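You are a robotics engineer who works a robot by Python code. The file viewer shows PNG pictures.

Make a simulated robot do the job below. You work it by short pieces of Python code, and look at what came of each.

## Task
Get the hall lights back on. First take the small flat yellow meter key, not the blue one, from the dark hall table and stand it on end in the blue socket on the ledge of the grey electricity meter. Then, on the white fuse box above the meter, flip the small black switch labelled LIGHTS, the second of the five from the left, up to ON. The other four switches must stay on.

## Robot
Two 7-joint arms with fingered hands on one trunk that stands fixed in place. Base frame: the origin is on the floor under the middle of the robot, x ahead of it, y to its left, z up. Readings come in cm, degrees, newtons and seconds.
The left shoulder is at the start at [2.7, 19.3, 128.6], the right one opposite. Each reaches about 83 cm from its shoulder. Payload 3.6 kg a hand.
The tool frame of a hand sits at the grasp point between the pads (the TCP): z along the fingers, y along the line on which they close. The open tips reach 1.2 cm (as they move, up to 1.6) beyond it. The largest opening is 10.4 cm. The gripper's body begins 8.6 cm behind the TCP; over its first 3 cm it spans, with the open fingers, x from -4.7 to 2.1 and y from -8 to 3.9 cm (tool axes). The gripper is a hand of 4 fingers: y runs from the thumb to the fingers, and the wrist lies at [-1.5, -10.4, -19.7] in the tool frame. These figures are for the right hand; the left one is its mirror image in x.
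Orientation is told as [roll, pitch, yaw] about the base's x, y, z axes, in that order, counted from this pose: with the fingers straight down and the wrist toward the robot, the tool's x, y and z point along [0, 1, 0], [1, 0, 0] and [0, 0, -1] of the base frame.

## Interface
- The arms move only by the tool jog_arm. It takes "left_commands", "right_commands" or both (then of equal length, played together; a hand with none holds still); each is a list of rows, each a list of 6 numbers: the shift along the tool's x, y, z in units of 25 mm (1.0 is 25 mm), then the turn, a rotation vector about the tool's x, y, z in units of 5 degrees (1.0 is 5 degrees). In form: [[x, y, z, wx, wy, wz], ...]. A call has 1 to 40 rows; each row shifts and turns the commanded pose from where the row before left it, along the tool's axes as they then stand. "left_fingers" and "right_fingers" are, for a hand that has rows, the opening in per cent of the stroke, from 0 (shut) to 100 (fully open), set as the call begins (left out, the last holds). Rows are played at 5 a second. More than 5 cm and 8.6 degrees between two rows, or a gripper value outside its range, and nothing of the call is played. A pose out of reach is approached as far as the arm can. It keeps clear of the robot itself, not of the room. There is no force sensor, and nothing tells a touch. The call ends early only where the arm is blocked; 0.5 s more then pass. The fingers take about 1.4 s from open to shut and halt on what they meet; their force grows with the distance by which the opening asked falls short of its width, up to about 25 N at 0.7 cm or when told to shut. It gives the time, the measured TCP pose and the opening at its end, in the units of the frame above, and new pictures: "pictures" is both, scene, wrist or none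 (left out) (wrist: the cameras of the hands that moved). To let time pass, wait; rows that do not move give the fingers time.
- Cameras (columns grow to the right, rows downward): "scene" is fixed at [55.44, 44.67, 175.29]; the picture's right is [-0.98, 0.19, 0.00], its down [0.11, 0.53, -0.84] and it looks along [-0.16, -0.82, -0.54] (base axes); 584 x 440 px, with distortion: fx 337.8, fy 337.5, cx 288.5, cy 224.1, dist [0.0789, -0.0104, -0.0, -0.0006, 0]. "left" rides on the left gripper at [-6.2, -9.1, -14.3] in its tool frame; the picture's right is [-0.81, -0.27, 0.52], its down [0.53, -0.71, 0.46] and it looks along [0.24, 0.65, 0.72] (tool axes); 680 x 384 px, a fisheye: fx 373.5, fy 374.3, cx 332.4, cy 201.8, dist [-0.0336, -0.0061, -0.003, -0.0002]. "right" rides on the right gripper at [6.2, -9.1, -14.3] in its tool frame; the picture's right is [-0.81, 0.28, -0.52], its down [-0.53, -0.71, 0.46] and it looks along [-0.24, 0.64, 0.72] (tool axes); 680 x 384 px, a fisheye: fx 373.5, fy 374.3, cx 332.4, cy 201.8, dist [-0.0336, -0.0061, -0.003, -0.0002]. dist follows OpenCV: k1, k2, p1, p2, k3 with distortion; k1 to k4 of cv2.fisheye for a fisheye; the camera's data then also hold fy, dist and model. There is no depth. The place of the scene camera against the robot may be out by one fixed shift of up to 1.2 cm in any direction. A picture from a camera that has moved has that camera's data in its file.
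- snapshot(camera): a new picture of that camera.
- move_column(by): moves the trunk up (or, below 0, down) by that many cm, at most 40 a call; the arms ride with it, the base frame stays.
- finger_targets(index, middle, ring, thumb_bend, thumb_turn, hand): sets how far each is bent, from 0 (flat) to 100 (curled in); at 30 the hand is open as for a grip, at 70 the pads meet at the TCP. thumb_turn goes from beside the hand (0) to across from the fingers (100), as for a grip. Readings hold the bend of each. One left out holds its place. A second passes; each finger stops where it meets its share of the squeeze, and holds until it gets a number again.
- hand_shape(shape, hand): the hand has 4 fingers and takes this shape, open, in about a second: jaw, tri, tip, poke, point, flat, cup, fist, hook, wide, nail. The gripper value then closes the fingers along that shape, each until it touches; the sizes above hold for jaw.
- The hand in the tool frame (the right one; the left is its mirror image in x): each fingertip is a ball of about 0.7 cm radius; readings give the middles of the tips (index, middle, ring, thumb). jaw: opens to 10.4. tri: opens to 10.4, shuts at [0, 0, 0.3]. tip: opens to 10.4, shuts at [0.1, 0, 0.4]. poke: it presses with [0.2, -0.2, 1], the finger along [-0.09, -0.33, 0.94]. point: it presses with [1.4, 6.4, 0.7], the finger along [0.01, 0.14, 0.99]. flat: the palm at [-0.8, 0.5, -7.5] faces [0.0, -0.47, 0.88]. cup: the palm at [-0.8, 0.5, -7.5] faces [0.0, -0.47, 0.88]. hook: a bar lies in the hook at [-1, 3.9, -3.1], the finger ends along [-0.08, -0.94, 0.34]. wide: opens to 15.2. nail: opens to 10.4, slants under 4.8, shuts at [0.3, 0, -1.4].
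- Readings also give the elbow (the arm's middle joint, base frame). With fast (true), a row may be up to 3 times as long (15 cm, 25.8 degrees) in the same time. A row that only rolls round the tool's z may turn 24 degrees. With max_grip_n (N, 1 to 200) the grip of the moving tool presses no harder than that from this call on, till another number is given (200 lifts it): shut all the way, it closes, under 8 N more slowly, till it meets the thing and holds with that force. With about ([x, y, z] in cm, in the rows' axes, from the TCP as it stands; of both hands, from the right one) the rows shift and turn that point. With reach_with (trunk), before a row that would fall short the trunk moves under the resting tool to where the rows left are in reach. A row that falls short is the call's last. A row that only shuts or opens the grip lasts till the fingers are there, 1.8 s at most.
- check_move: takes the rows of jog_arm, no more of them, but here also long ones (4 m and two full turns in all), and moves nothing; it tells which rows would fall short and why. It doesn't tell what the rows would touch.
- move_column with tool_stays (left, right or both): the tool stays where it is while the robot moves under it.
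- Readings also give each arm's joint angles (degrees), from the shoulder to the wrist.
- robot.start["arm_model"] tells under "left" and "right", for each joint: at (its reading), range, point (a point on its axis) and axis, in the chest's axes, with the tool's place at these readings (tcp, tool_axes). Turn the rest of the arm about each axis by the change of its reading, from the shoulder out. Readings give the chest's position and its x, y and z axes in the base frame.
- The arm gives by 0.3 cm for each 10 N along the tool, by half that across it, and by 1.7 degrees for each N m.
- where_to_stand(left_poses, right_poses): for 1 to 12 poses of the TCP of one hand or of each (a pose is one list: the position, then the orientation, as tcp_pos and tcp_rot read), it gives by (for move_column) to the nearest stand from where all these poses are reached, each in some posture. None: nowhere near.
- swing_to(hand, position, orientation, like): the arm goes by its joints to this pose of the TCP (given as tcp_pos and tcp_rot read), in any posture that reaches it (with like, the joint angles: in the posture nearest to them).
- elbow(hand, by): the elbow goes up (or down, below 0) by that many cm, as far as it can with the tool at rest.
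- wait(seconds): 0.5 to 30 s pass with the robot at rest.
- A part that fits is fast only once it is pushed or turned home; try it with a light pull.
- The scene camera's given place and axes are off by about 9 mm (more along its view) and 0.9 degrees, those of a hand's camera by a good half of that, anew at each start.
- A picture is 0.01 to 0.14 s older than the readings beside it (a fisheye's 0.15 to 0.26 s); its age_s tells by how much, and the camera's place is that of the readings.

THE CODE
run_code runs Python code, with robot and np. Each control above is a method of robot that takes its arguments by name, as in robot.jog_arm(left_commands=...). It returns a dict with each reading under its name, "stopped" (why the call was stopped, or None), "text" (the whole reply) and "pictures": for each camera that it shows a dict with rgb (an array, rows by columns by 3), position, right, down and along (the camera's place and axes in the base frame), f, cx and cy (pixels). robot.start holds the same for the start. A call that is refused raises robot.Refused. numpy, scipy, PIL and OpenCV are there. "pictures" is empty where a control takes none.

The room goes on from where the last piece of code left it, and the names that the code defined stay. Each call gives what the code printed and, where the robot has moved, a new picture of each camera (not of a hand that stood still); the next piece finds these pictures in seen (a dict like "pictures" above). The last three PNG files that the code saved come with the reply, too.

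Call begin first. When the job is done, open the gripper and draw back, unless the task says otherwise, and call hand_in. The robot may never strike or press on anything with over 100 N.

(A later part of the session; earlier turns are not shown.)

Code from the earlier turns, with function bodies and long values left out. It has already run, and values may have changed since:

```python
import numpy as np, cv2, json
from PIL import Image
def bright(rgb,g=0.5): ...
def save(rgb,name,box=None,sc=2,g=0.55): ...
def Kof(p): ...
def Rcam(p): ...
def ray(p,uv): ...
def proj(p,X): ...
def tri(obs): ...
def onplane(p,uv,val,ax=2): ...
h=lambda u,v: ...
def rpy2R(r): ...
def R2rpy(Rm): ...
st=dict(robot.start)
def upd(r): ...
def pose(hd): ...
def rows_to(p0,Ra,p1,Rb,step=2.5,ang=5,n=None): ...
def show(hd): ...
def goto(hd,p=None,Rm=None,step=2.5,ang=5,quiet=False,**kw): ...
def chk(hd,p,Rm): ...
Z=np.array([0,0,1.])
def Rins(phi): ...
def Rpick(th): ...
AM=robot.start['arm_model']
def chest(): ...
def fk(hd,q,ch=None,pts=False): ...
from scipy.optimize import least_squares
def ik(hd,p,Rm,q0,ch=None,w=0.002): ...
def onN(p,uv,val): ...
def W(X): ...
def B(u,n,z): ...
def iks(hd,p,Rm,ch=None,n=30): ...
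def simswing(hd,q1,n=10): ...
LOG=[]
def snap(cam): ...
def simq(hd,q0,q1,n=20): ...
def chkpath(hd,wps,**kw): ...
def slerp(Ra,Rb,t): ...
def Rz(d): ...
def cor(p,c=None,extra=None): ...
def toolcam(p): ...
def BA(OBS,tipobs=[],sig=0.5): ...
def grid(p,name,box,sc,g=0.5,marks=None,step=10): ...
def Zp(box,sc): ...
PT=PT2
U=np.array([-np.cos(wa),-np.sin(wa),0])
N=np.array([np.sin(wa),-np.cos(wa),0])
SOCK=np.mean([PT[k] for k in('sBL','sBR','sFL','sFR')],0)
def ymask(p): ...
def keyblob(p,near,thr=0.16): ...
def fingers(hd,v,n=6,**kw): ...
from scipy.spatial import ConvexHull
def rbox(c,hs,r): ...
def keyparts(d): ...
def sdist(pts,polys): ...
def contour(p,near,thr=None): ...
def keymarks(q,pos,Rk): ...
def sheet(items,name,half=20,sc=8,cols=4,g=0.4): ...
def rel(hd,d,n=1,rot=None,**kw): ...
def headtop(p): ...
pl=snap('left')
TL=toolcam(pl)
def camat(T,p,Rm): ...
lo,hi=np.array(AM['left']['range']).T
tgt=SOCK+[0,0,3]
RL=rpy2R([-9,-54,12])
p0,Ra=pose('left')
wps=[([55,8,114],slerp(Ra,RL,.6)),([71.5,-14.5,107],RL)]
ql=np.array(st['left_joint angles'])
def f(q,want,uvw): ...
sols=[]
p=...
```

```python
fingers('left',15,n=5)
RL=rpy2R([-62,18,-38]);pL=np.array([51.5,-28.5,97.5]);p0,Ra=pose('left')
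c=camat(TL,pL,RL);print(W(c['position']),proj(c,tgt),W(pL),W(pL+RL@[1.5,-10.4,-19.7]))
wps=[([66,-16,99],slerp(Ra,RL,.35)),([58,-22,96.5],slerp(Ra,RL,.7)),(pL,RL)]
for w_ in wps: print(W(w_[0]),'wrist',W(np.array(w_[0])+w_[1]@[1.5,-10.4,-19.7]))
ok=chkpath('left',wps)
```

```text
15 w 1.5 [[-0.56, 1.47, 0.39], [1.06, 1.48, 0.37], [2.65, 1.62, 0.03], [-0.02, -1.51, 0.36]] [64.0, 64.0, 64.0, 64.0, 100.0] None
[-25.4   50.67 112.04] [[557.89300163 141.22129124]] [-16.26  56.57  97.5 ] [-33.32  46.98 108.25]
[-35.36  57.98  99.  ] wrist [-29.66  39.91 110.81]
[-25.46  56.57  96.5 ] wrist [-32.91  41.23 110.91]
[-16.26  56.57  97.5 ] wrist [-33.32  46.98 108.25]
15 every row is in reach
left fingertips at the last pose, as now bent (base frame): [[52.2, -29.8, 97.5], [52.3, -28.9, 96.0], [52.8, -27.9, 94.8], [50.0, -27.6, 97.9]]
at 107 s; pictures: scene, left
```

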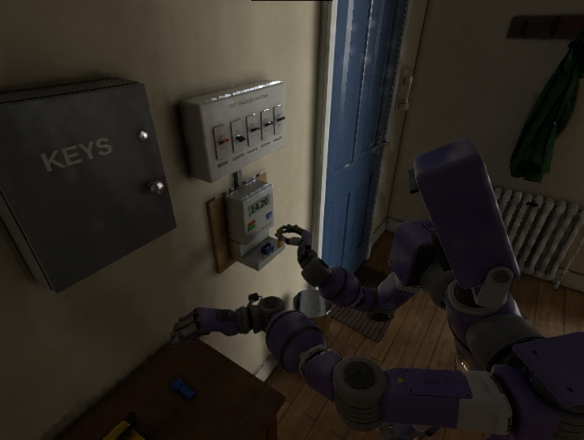

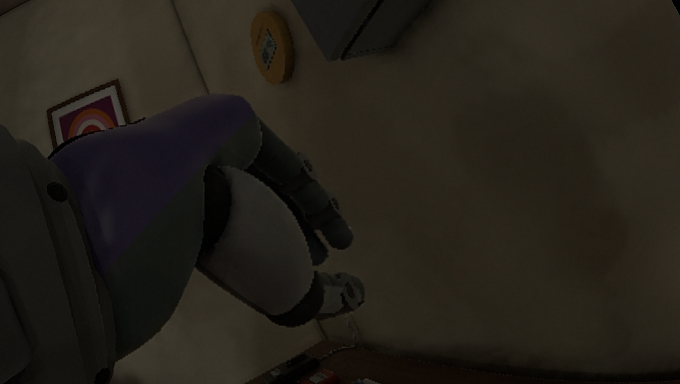

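```python
for w_ in wps: goto('left',*w_,step=2,ang=4)
upd(robot.wait(seconds=0.5));p=snap('left');save(p['rgb'],'b.png');show('right')
```

```text
left pos [65.9, -15.87, 99.17] rot [-22.6, -24.2, 0.1] w 1.5 q [102.9, 5.5, -85.0, 77.4, 17.1, -56.1, 93.6] elb [37.31, 19.35, 111.36] stopped None t 109.2
left pos [58.08, -22.13, 96.4] rot [-39.9, 1.7, -16.3] w 1.5 q [101.1, 4.0, -80.2, 69.1, 65.7, -41.7, 64.5] elb [36.87, 18.55, 110.53] stopped None t 111.6
left pos [51.41, -28.45, 97.45] rot [-62.1, 17.9, -37.8] w 1.5 q [98.3, -12.2, -72.0, 38.0, 111.4, -54.3, 23.9] elb [35.06, 9.85, 110.09] stopped None t 113.8
snap 34 left
right pos [40.21, -52.28, 109.16] rot [90.0, -0.1, -135.1] w 2.37 q [29.3, 20.6, 14.1, 128.0, -59.9, -86.2, 136.9] elb [10.93, -31.0, 89.85] stopped None t 114.3
at 114 s; pictures: scene, left, b.png
```

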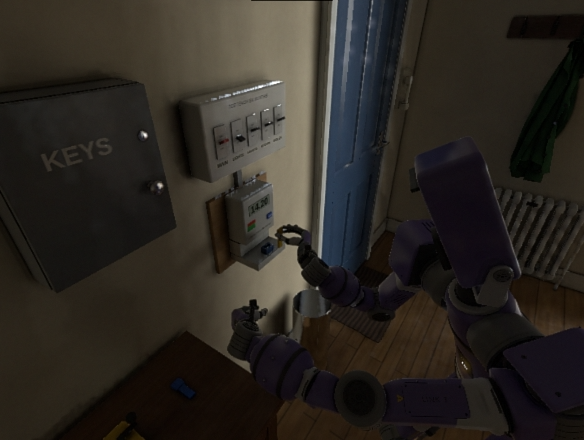

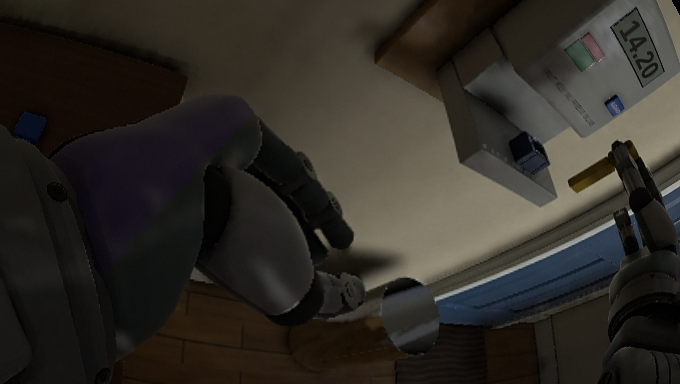

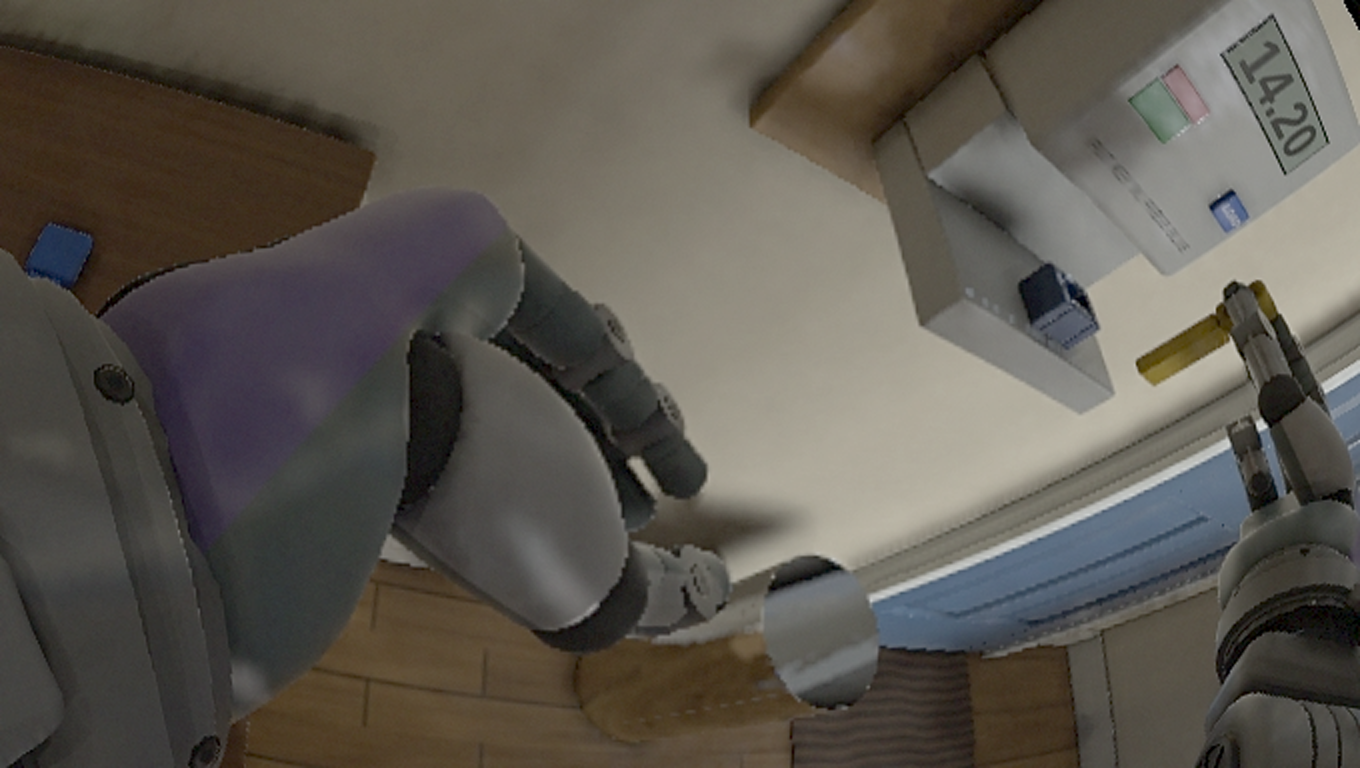

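```python
def pnp(p,obs,sg=(.3,.3,.3,.4,.4,.4)):
    ns=[n for n in obs if n in PT];X=np.array([PT[n] for n in ns]);uv=np.array([h(*obs[n]) for n in ns])
    r=least_squares(lambda e:np.r_[((proj(cor(p,extra=e),X)-uv)/.6).ravel(),e/np.array(sg)],np.zeros(6),loss='soft_l1',f_scale=2)
    print('pnp',r.x.round(2),dict(zip(ns,(proj(cor(p,extra=r.x),X)-uv).round(1).tolist())));return r.x
o34=dict(dTL=(1274,15),dBL=(1221,56),dTR=(1329,142),dBR=(1285,175),rTL=(1177,65),rTR=(1210,110),gBR=(1165,143),gBL=(1129,99),lBL=(929,177),lFL=(964,297),lFLb=(921,325),lFR=(1114,393),lFRb=(1080,414),wBL=(752,125))
o32=dict(dTL=(168,613),dBL=(272,682),dTR=(337,355),dBR=(424,411),rTL=(321,757),rTR=(371,650),gBR=(458,699))
eL=pnp(LOG[34],o34);eR=pnp(LOG[32],o32,(.1,.1,.1,.15,.15,.15))
def rect(q,ctr,half=6,size=700,g=0.5,lines=(),up=Z):
    d=np.array(ctr)-q['position'];D=np.linalg.norm(d);d/=D;rt=np.cross(d,up);rt/=np.linalg.norm(rt);dn=np.cross(d,rt)
    fpx=size/2/half*D;xs=(np.arange(size)-size/2+.5)/fpx;xx,yy=np.meshgrid(xs,xs)
    X=q['position']+d+xx.reshape(-1,1)*rt+yy.reshape(-1,1)*dn;uv=proj(q,X).reshape(size,size,2).astype(np.float32)
    im=np.ascontiguousarray(cv2.remap(bright(q['rgb'],g),uv[...,0],uv[...,1],cv2.INTER_CUBIC))
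    def pr(P):
        c=(np.atleast_2d(P)-q['position'])@np.array([rt,dn,d]).T;return c[:,:2]/c[:,2:]*fpx+size/2-.5
    for P,col in lines:
        v=pr(P)
        if len(v)>20: hv=ConvexHull(v).vertices;v=v[np.r_[hv,hv[0]]]
        if len(v)==1: cv2.drawMarker(im,tuple(int(t) for t in v[0]),col,cv2.MARKER_CROSS,10,1)
        else: cv2.polylines(im,[(v*16).round().astype(np.int32)],False,col,1,cv2.LINE_AA,4)
    rect.inv=lambda x,y,q=q,d=d,rt=rt,dn=dn,fpx=fpx:proj(q,q['position']+d+(x-size/2+.5)/fpx*rt+(y-size/2+.5)/fpx*dn)[0]
    return im
def socklines(c=None,w=4.2,dp=2.7,wi=2.6,di=1.3,ht=2.35):
    c=SOCK if c is None else c
    R_=lambda a,b,z:np.array([c+U*a*i/2+N*b*j/2+Z*z for i,j in((-1,-1),(1,-1),(1,1),(-1,1),(-1,-1))])
    return [(R_(w,dp,0),(0,255,0)),(R_(wi,di,0),(0,255,255)),(R_(w,dp,-ht)[[3,0,1]],(0,255,0))]
KD=np.array([3.05,3.0,0.9,4.95,2.1,0.85])
def keylines(pos,Rk): return [(P@Rk.T+pos,(255,40,40)) for P in keyparts(KD)]
kin=np.array([0,-0.55,0.72]);Rkin=np.eye(3)
p=LOG[32];qR=cor(p,extra=eR);qL=cor(LOG[34],extra=eL)
kp=p['tcp']+p['Rt']@kin;Rk=p['Rt']@Rkin
Image.fromarray(np.hstack([rect(qL,kp-[0,0,4]+2*N,7,lines=socklines()+keylines(kp,Rk)),rect(qR,kp-[0,0,4],6,lines=socklines()+keylines(kp,Rk))])).save('a.png')
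Image.fromarray(np.hstack([rect(cor(LOG[i]),SOCK,3.5,450,lines=socklines()) for i in (6,9,10)])).save('b.png')
```

```text
pnp [-0.17  0.53 -0.16 -0.26 -0.31  0.11] {'dTL': [-1.0, 0.0], 'dBL': [0.9, -0.3], 'dTR': [-0.3, 0.1], 'dBR': [0.3, -0.6], 'rTL': [0.8, -0.3], 'rTR': [-0.1, 0.9], 'gBR': [-0.2, 0.6], 'gBL': [0.8, 1.0], 'lBL': [0.3, 0.3], 'lFL': [-0.3, -1.0], 'lFLb': [-0.6, -0.6], 'lFR': [0.3, 0.2], 'lFRb': [0.5, -0.5], 'wBL': [-2.2, 0.5]}
pnp [ 0.12  0.    0.03 -0.02  0.16  0.02] {'dTL': [0.6, 0.3], 'dBL': [-0.9, -0.1], 'dTR': [0.6, -0.4], 'dBR': [-0.3, 0.4], 'rTL': [-0.5, 0.0], 'rTR': [0.3, -0.2], 'gBR': [0.5, -0.0]}
at 114 s; pictures: a.png, b.png
```

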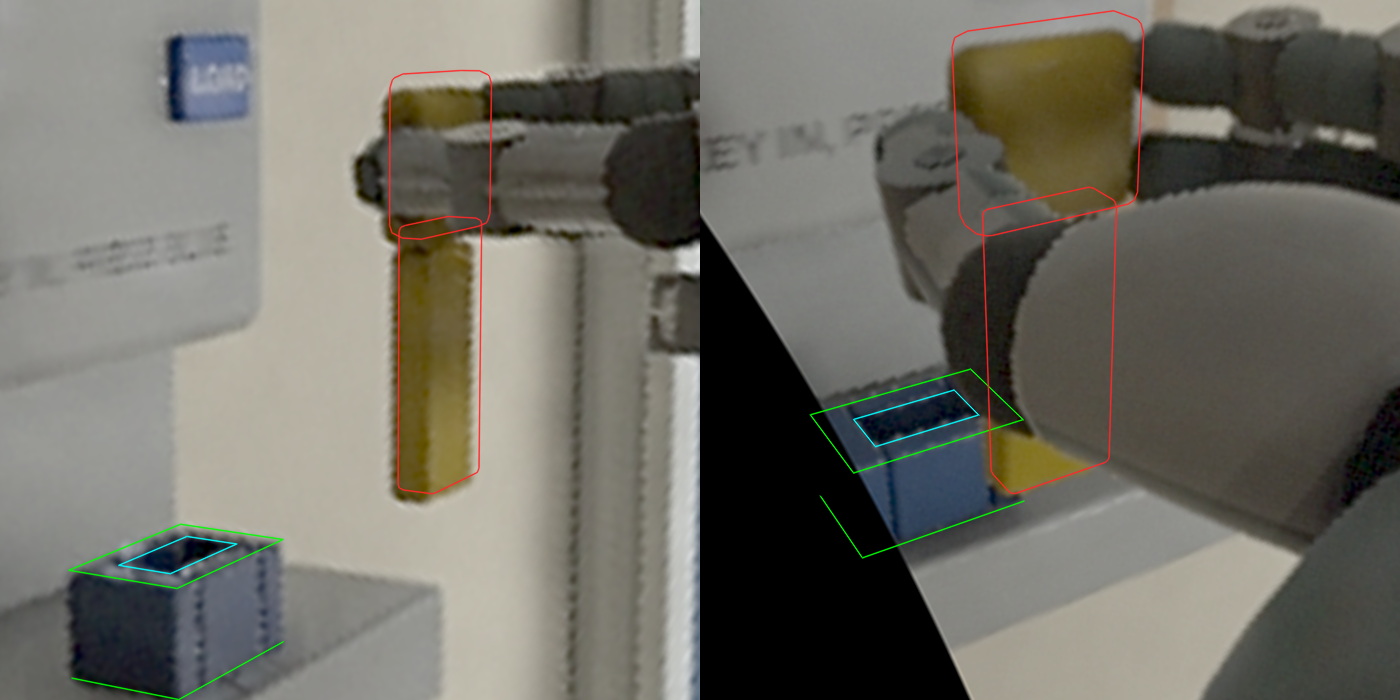

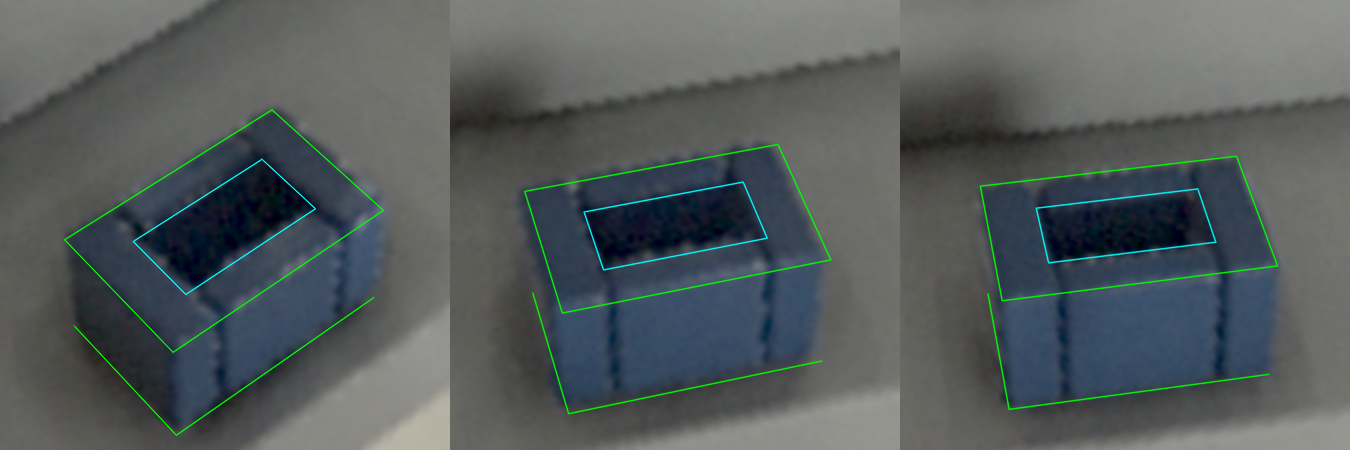

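```python
kin=np.array([-0.25,-0.55,0.85])
tp=SOCK+Z*(1.0+6.475)-Rins(0)@kin;print(W(tp))
p0,_=pose('right')
goto('right',B(W(tp)[0],W(tp)[1]-1.0,108.6),Rins(0),step=1)
goto('right',tp,Rins(0),step=.5)
upd(robot.wait(seconds=0.7));show('right');print(W(st['right_tcp_pos']),st['right_fingertips'])
pR=snap('right');pL_=snap('left')
def both(pR,pL_,eR=np.zeros(6),eL=eL,name='a.png',kp=None,Rk=None,lines=True,half=5):
    qR=cor(pR,extra=eR);qL=cor(pL_,extra=eL)
    if kp is None: kp=pR['tcp']+pR['Rt']@kin;Rk=pR['Rt']@Rkin
    ln=socklines(di=1.2)+keylines(kp,Rk) if lines else []
    c=SOCK+Z*3.5
    a_=rect(qL,c,half+1,lines=ln);both.invL=rect.inv;b_=rect(qR,c,half,lines=ln);both.invR=rect.inv
    Image.fromarray(np.hstack([a_,b_])).save(name)
both(pR,pL_);both(pR,pL_,name='b.png',lines=False);save(pR['rgb'],'c.png')
```

```text
[  8.54  71.42 108.04]
right pos [43.85, -56.02, 108.6] rot [90.0, -0.1, -135.1] w 2.37 q [34.7, 23.6, 15.3, 117.4, -57.2, -82.1, 140.4] elb [13.29, -32.12, 91.1] stopped None t 115.9
right pos [44.36, -56.56, 107.95] rot [90.0, -0.2, -135.1] w 2.37 q [35.2, 23.7, 15.3, 115.4, -57.3, -81.1, 141.6] elb [13.68, -32.2, 91.12] stopped None t 116.5
right pos [44.34, -56.53, 107.97] rot [90.0, -0.1, -135.1] w 2.37 q [35.1, 23.7, 15.3, 115.5, -57.3, -81.1, 141.6] elb [13.68, -32.2, 91.12] stopped None t 117.2
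[  8.62  71.33 107.97] [[0.89, 1.44, 0.42], [-0.87, 1.49, 0.28], [-2.49, -0.4, -6.54], [0.07, -2.73, 0.29]]
snap 35 right
snap 36 left
at 117 s; pictures: scene, right, a.png, b.png, c.png
```

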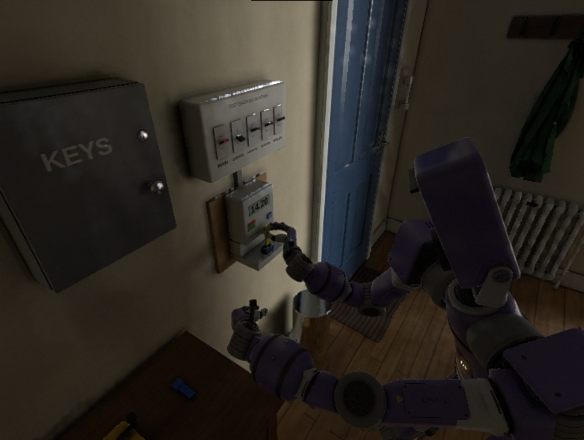

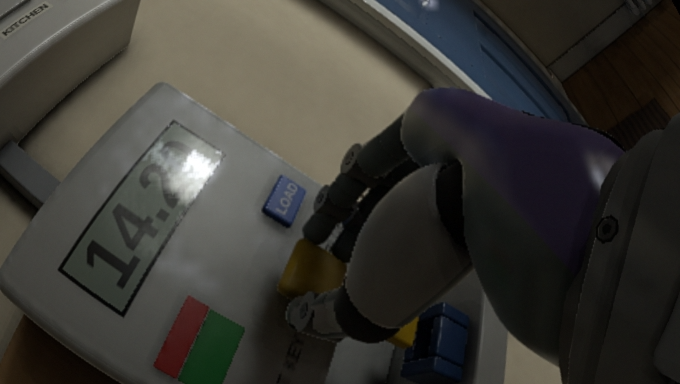

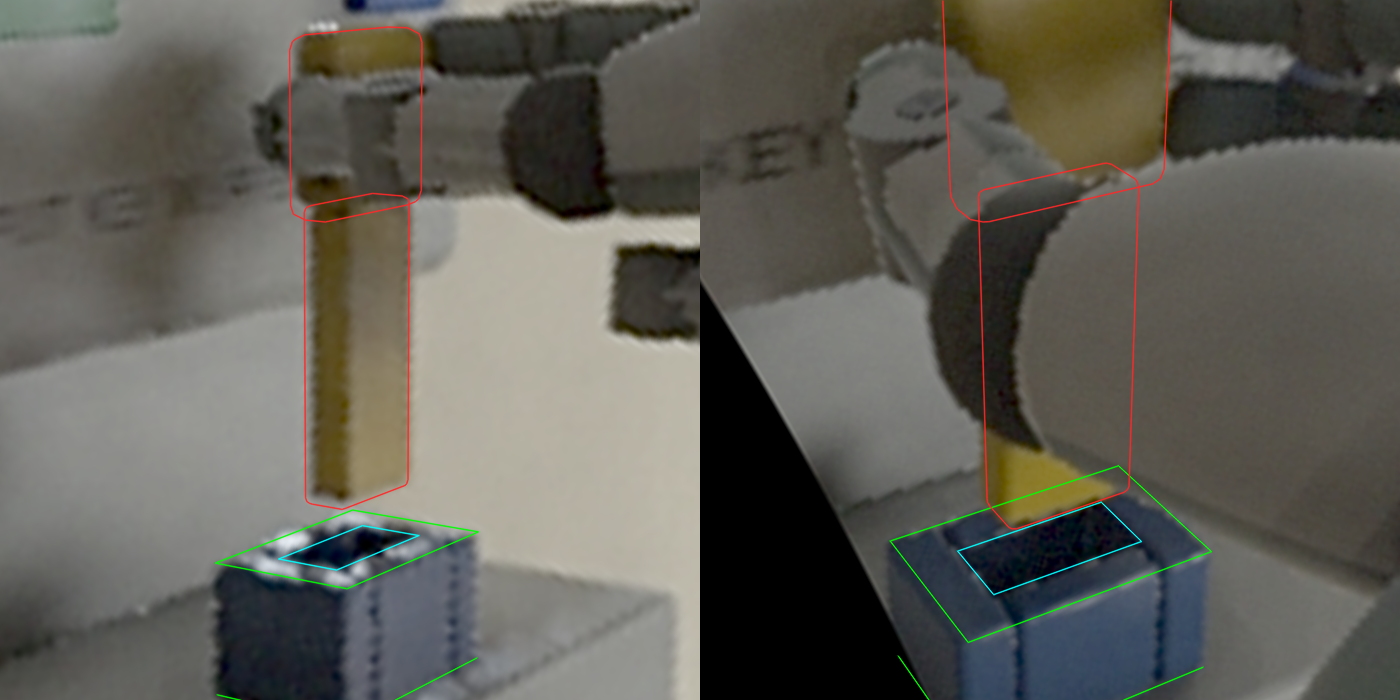

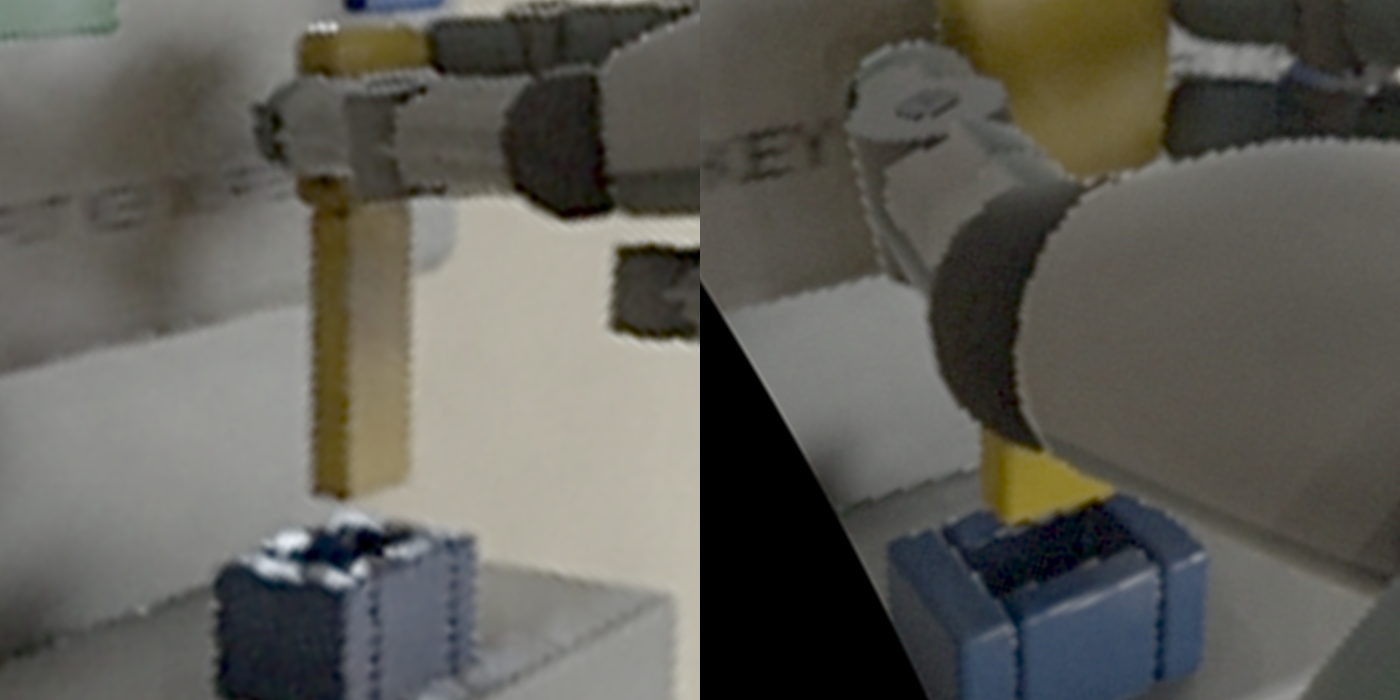

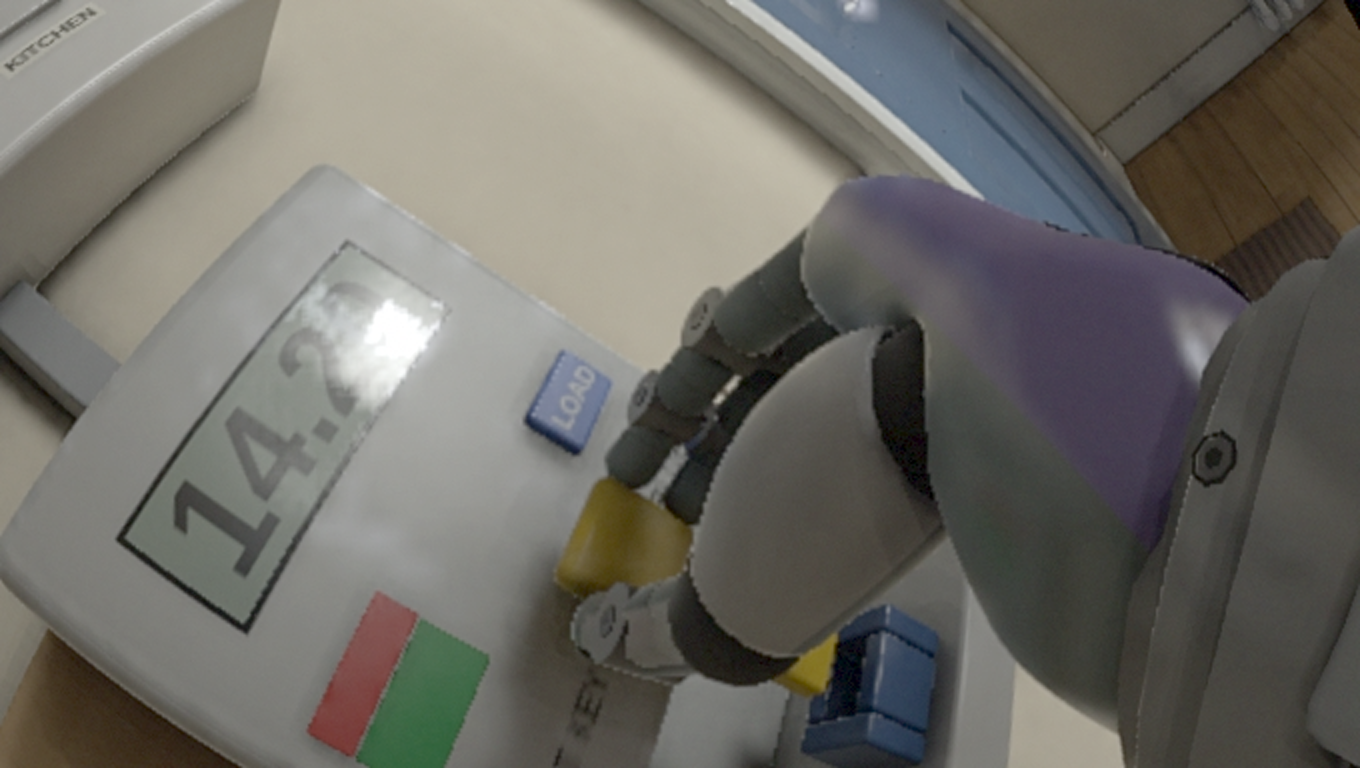

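```python
def t2(a,b,eR=np.zeros(6)):
    X,e=tri([(cor(pL_,extra=eL),both.invL(*a)),(cor(pR,extra=eR),both.invR(b[0]-700,b[1]))]);return W(X),e
print('key FL',t2((348,499),(1008,526)));print('key BL',t2((312,494),(983,501)))
print('sock FL',t2((348,588),(962,642)));print('sock BL',t2((216,568),(888,545)));print('sock FR',t2((477,534),(1209,552)))
print('groove L',t2((374,580),(1010,622)),'groove R',t2((455,545),(1160,570)))
o35=dict(dTL=(117,540),dBL=(247,633),dTR=(346,240),dBR=(448,309),rTL=(308,734),rTR=(378,592),gBR=(490,656))
for k,v in dict(sFL=(962,642),sBL=(888,545),sFR=(1209,552)).items(): o35[k]=tuple(both.invR(v[0]-700,v[1])*2+.5)
eR=pnp(pR,o35,(.1,.1,.1,.15,.15,.15))
print('key FL',t2((348,499),(1008,526),eR));print('key BL',t2((312,494),(983,501),eR))
print('sock FL',t2((348,588),(962,642),eR));print('sock BL',t2((216,568),(888,545),eR));print('sock FR',t2((477,534),(1209,552),eR))
```

```text
key FL (array([  6.93,  71.6 , 101.51]), [0.01, 0.01])
key BL (array([  6.9 ,  72.32, 101.51]), [0.02, 0.02])
sock FL (array([  5.78,  70.85, 100.38]), [0.03, 0.03])
sock BL (array([  5.85,  73.59, 100.25]), [0.02, 0.02])
sock FR (array([ 10.08,  70.94, 100.28]), [0.01, 0.01])
groove L (array([  6.6 ,  70.9 , 100.33]), [0.06, 0.06]) groove R (array([  9.13,  70.86, 100.33]), [0.04, 0.04])
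pnp [ 0.   -0.03  0.16 -0.07  0.12  0.13] {'dTL': [1.0, 0.5], 'dBL': [-1.2, -0.6], 'dTR': [0.6, 0.2], 'dBR': [-0.1, -0.3], 'rTL': [-0.1, -0.7], 'rTR': [0.0, 0.1], 'gBR': [0.1, 0.8], 'sFL': [0.6, -0.4], 'sBL': [-0.2, 0.5], 'sFR': [-0.5, 0.1]}
key FL (array([  6.99,  71.65, 101.49]), [0.01, 0.01])
key BL (array([  6.97,  72.37, 101.48]), [0.02, 0.02])
sock FL (array([  5.86,  70.9 , 100.36]), [0.04, 0.04])
sock BL (array([  5.93,  73.65, 100.22]), [0.02, 0.02])
sock FR (array([ 10.13,  70.98, 100.26]), [0.01, 0.01])
at 117 s; pictures: none, as the robot has not moved
```

```python
kin=np.array([-0.08,-0.62,0.66])
rel('right',N*0.27-U*0.05-Z*0.75,n=2);upd(robot.wait(seconds=0.7));show('right');print(W(st['right_tcp_pos']))
pR=snap('right');pL_=snap('left')
both(pR,pL_);both(pR,pL_,name='b.png',lines=False)
```

```text
right pos [44.55, -56.62, 107.32] rot [90.0, -0.1, -135.1] w 2.37 q [34.9, 23.3, 15.2, 114.2, -57.9, -80.3, 143.0] elb [13.67, -32.17, 90.72] stopped None t 118.8
[  8.53  71.54 107.32]
snap 37 right
snap 38 left
at 119 s; pictures: scene, right, a.png, b.png
```

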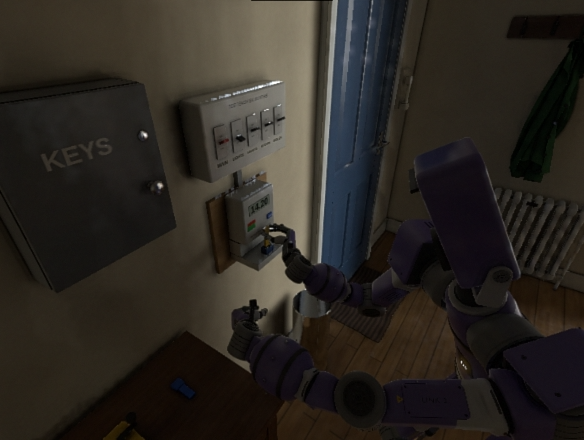

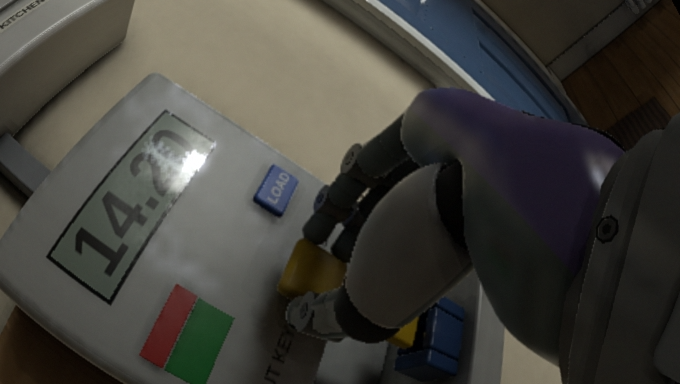

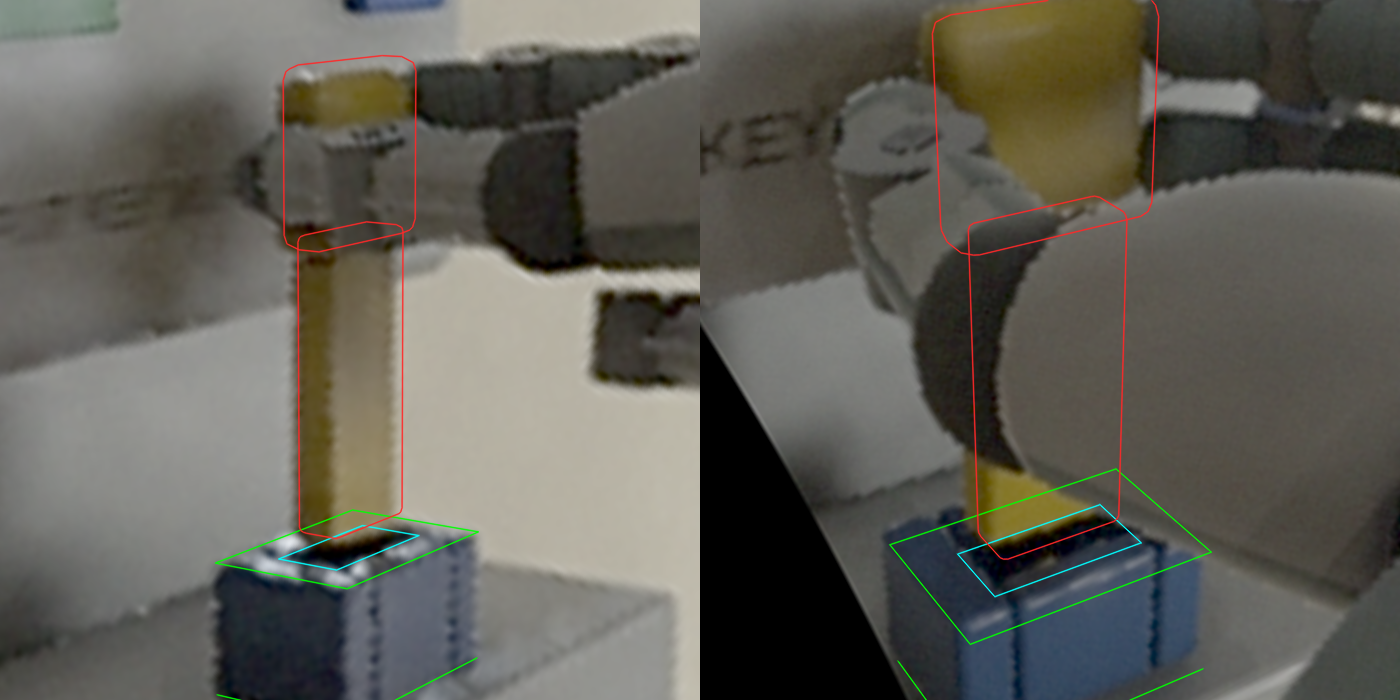

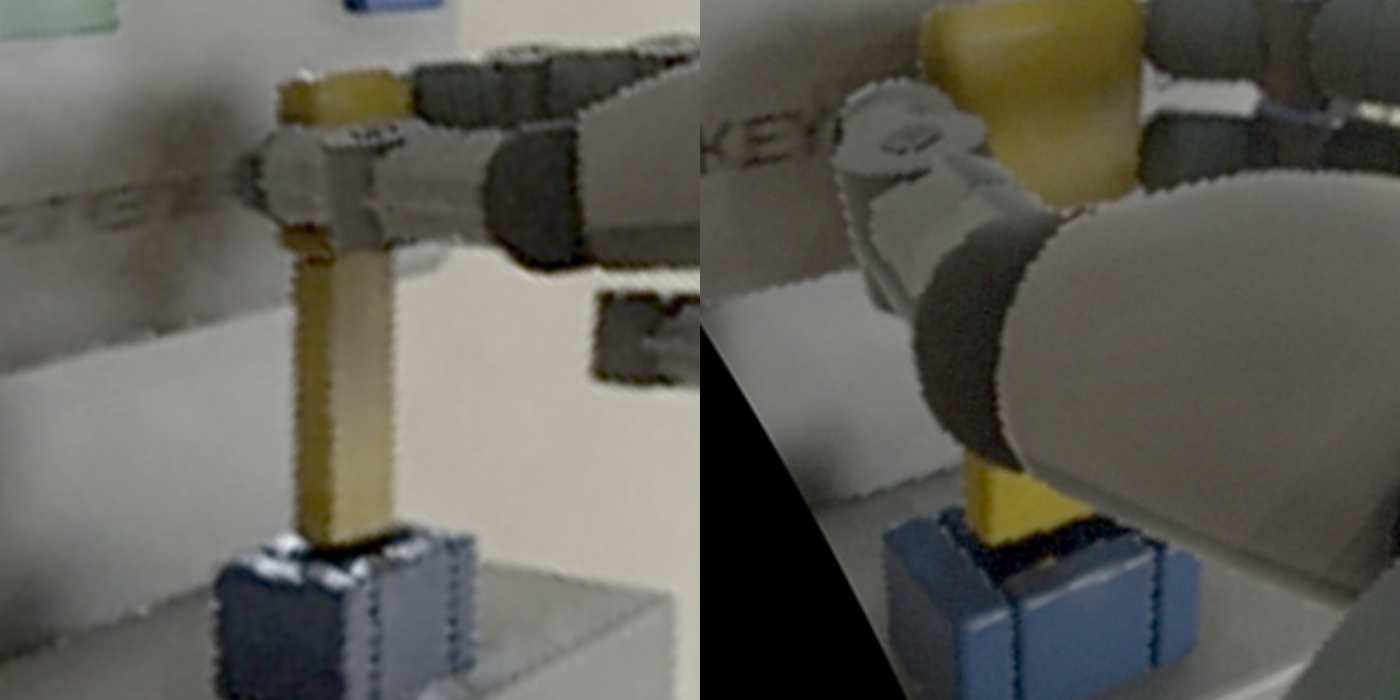

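```python
rel('right',-Z*1.0,n=4);upd(robot.wait(seconds=0.7));show('right');print(W(st['right_tcp_pos']),st['right_fingertips'])
pR=snap('right');pL_=snap('left')
both(pR,pL_,name='b.png',lines=False)
```

```text
right pos [44.61, -56.69, 106.38] rot [90.0, -0.1, -135.1] w 2.37 q [34.0, 22.7, 15.2, 113.3, -58.6, -79.5, 144.7] elb [13.15, -32.16, 90.93] stopped None t 120.6
[  8.54  71.63 106.38] [[0.89, 1.44, 0.42], [-0.87, 1.49, 0.28], [-2.49, -0.4, -6.54], [0.07, -2.73, 0.29]]
snap 39 right
snap 40 left
at 121 s; pictures: scene, right, b.png
```

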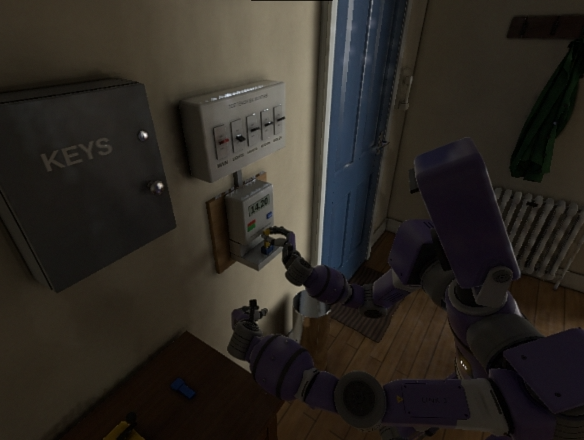

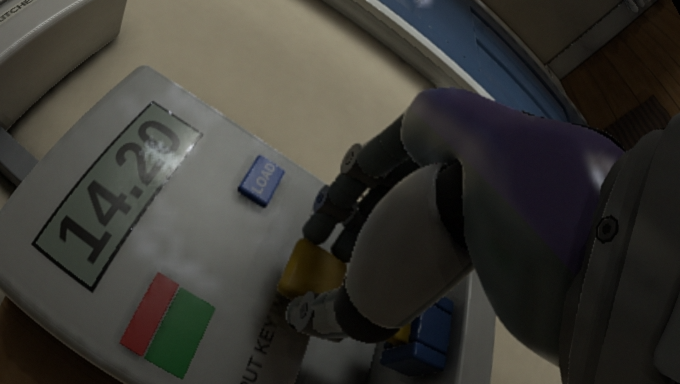

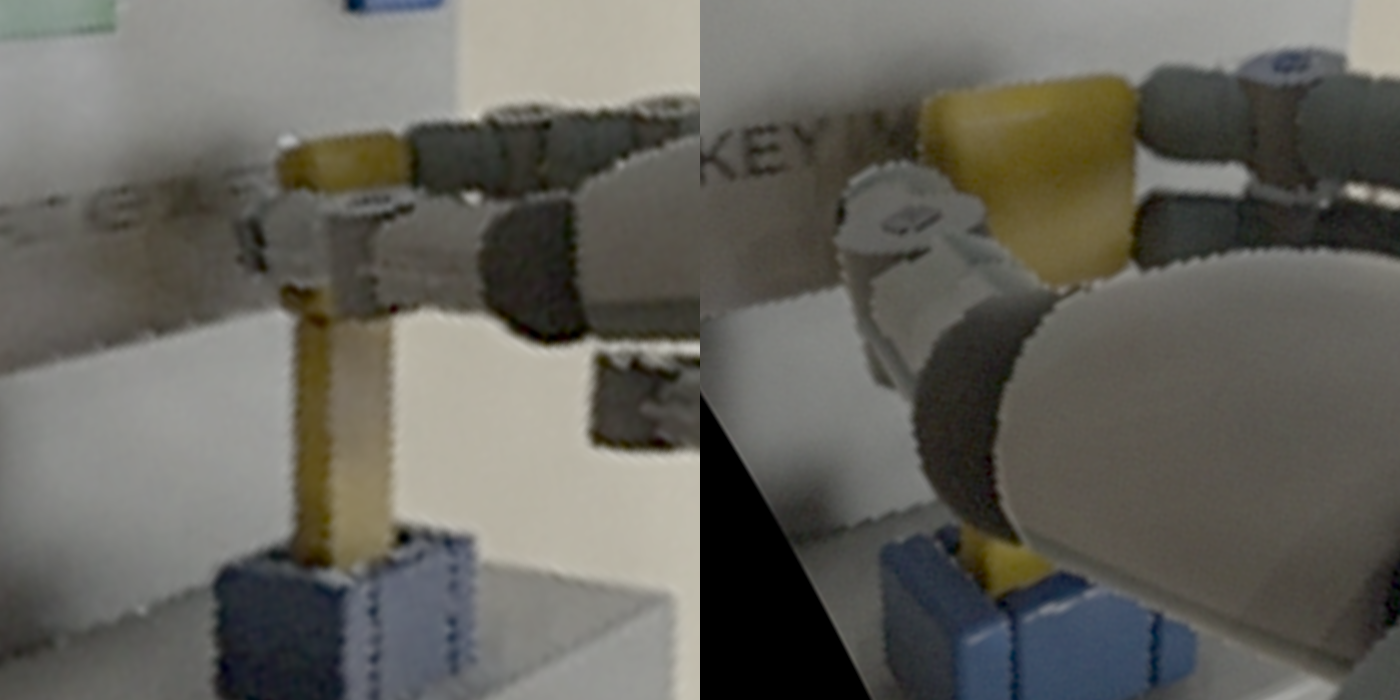

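```python
ims=[]
for dz in (1.4,0.4):
    rel('right',-Z*dz,n=4);upd(robot.wait(seconds=0.7));show('right');print(W(st['right_tcp_pos']),st['right_fingertips'])
    pR=snap('right');pL_=snap('left');print(headtop(pR))
    both(pR,pL_,name='a.png' if dz>1 else 'b.png',lines=False)
```

```text
right pos [44.51, -56.69, 105.0] rot [90.0, -0.1, -135.1] w 2.37 q [32.9, 22.0, 15.1, 112.0, -59.7, -78.5, 147.0] elb [12.46, -31.43, 90.55] stopped None t 122.4
[  8.61  71.56 105.  ] [[0.89, 1.44, 0.42], [-0.87, 1.49, 0.28], [-2.49, -0.4, -6.54], [0.07, -2.73, 0.29]]
snap 41 right
snap 42 left
(np.float64(55.76), np.float64(11.82))
right pos [44.66, -56.72, 104.44] rot [90.0, -0.1, -135.1] w 2.36 q [32.6, 21.7, 15.1, 111.6, -60.0, -78.2, 147.7] elb [12.62, -31.73, 90.26] stopped None t 124.3
[  8.53  71.69 104.44] [[0.82, 1.62, 0.37], [-0.82, 1.5, 0.34], [-2.49, -0.4, -6.54], [0.07, -2.73, 0.29]]
snap 43 right
snap 44 left
(np.float64(55.24), np.float64(11.04))
at 124 s; pictures: scene, right, a.png, b.png
```

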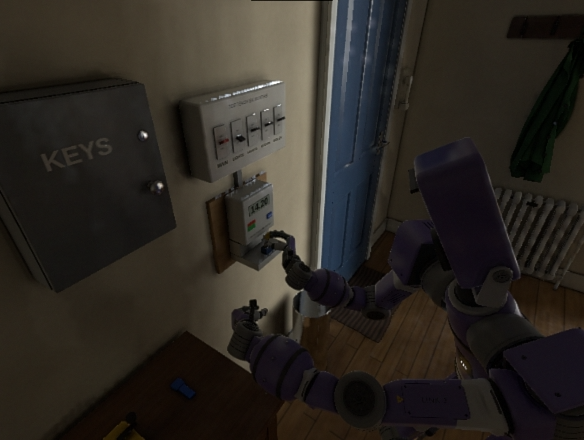

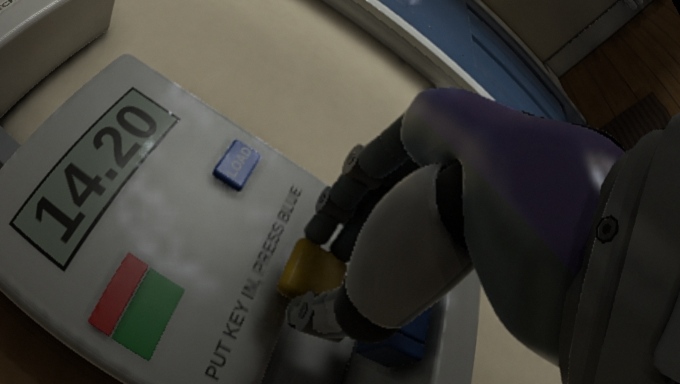

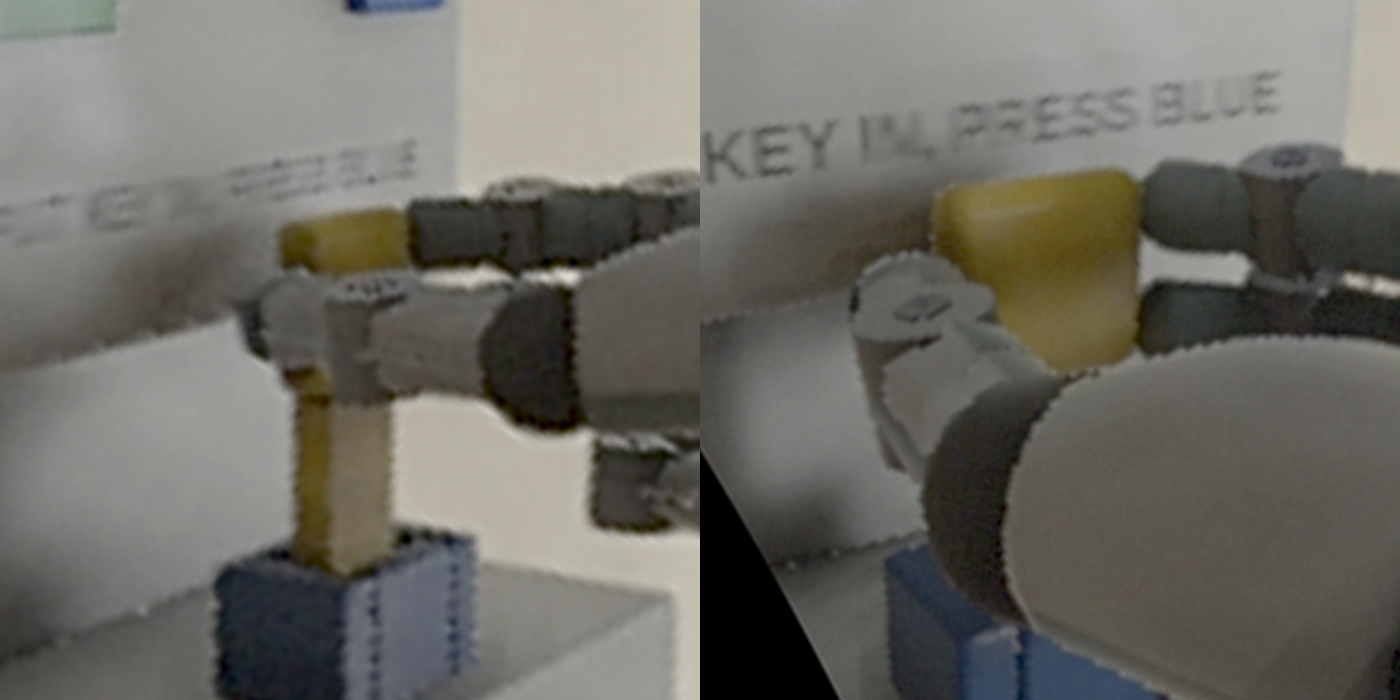

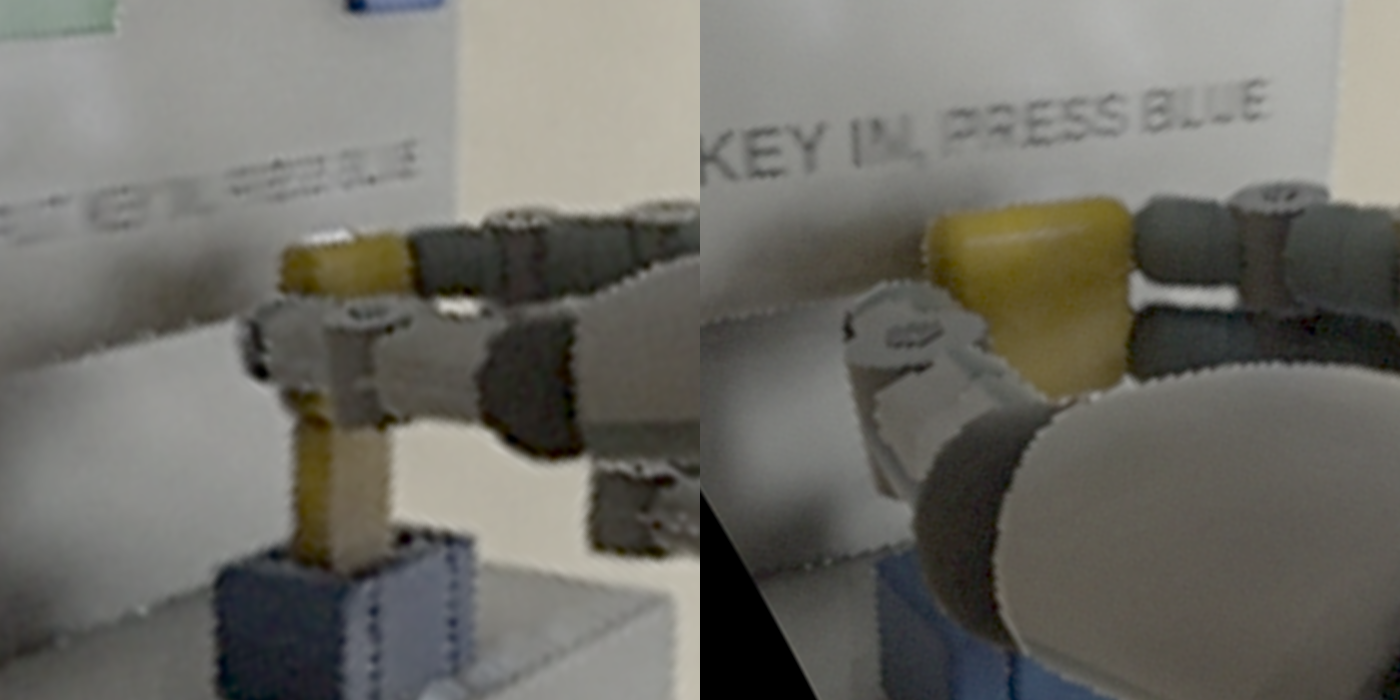

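```python
qL=cor(LOG[44],extra=eL)
def lv(): 
    p=snap('left');return rect(cor(p,extra=eL),SOCK+Z*2,5,460)
i0=rect(qL,SOCK+Z*2,5,460)
rel('right',-Z*0.2,n=2);upd(robot.wait(seconds=0.7));show('right');print(st['right_fingertips']);print(headtop(snap('right')))
i1=lv()
fingers('right',58,n=8)
i2=lv()
Image.fromarray(np.hstack([i0,i1,i2])).save('a.png')
```

```text
right pos [44.73, -56.53, 104.37] rot [90.2, 0.1, -135.1] w 2.37 q [32.5, 22.2, 14.6, 111.5, -59.7, -78.7, 148.4] elb [12.24, -31.68, 90.28] stopped None t 125.8
[[0.82, 1.62, 0.37], [-0.82, 1.5, 0.34], [-2.49, -0.4, -6.54], [0.12, -2.61, 0.32]]
snap 45 right
(np.float64(54.09), np.float64(11.46))
snap 46 left
58 w 6.05 [[0.85, 3.73, 0.43], [-0.75, 3.68, 0.41], [-2.51, -0.73, -5.61], [-0.04, -3.8, 0.29]] [47.0, 47.0, 95.0, 46.0, 100.0] None
snap 47 left
at 129 s; pictures: scene, right, a.png
```

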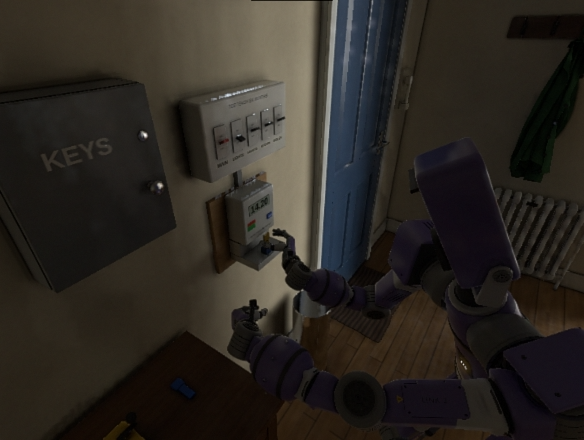

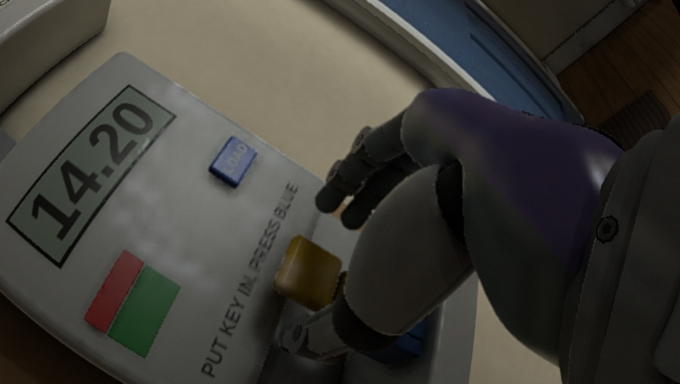

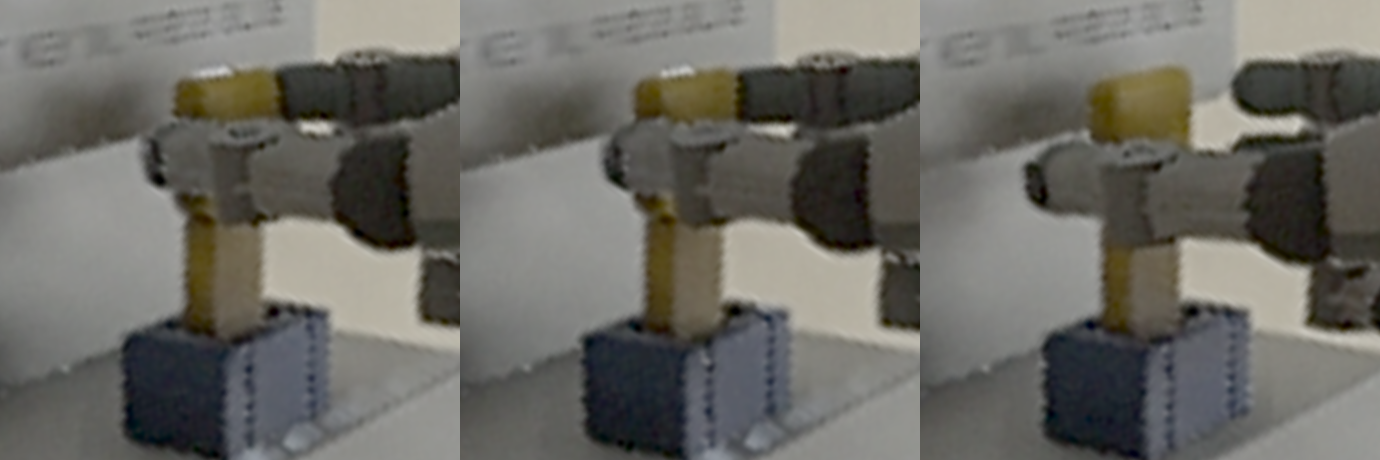

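```python
rel('right',-N*4,n=5);rel('right',-N*6+Z*3,n=5);upd(robot.wait(seconds=0.5));show('right')
pR=snap('right');i1=lv()
Image.fromarray(np.hstack([i1,rect(cor(pR),SOCK+Z*2,5,460)])).save('a.png');save(pR['rgb'],'b.png')
```

```text
right pos [37.46, -49.65, 107.2] rot [89.8, 0.2, -135.0] w 6.05 q [23.0, 16.5, 12.4, 134.1, -64.2, -87.1, 138.4] elb [7.41, -29.13, 88.93] stopped None t 131.9
snap 48 right
snap 49 left
at 132 s; pictures: scene, right, a.png, b.png
```

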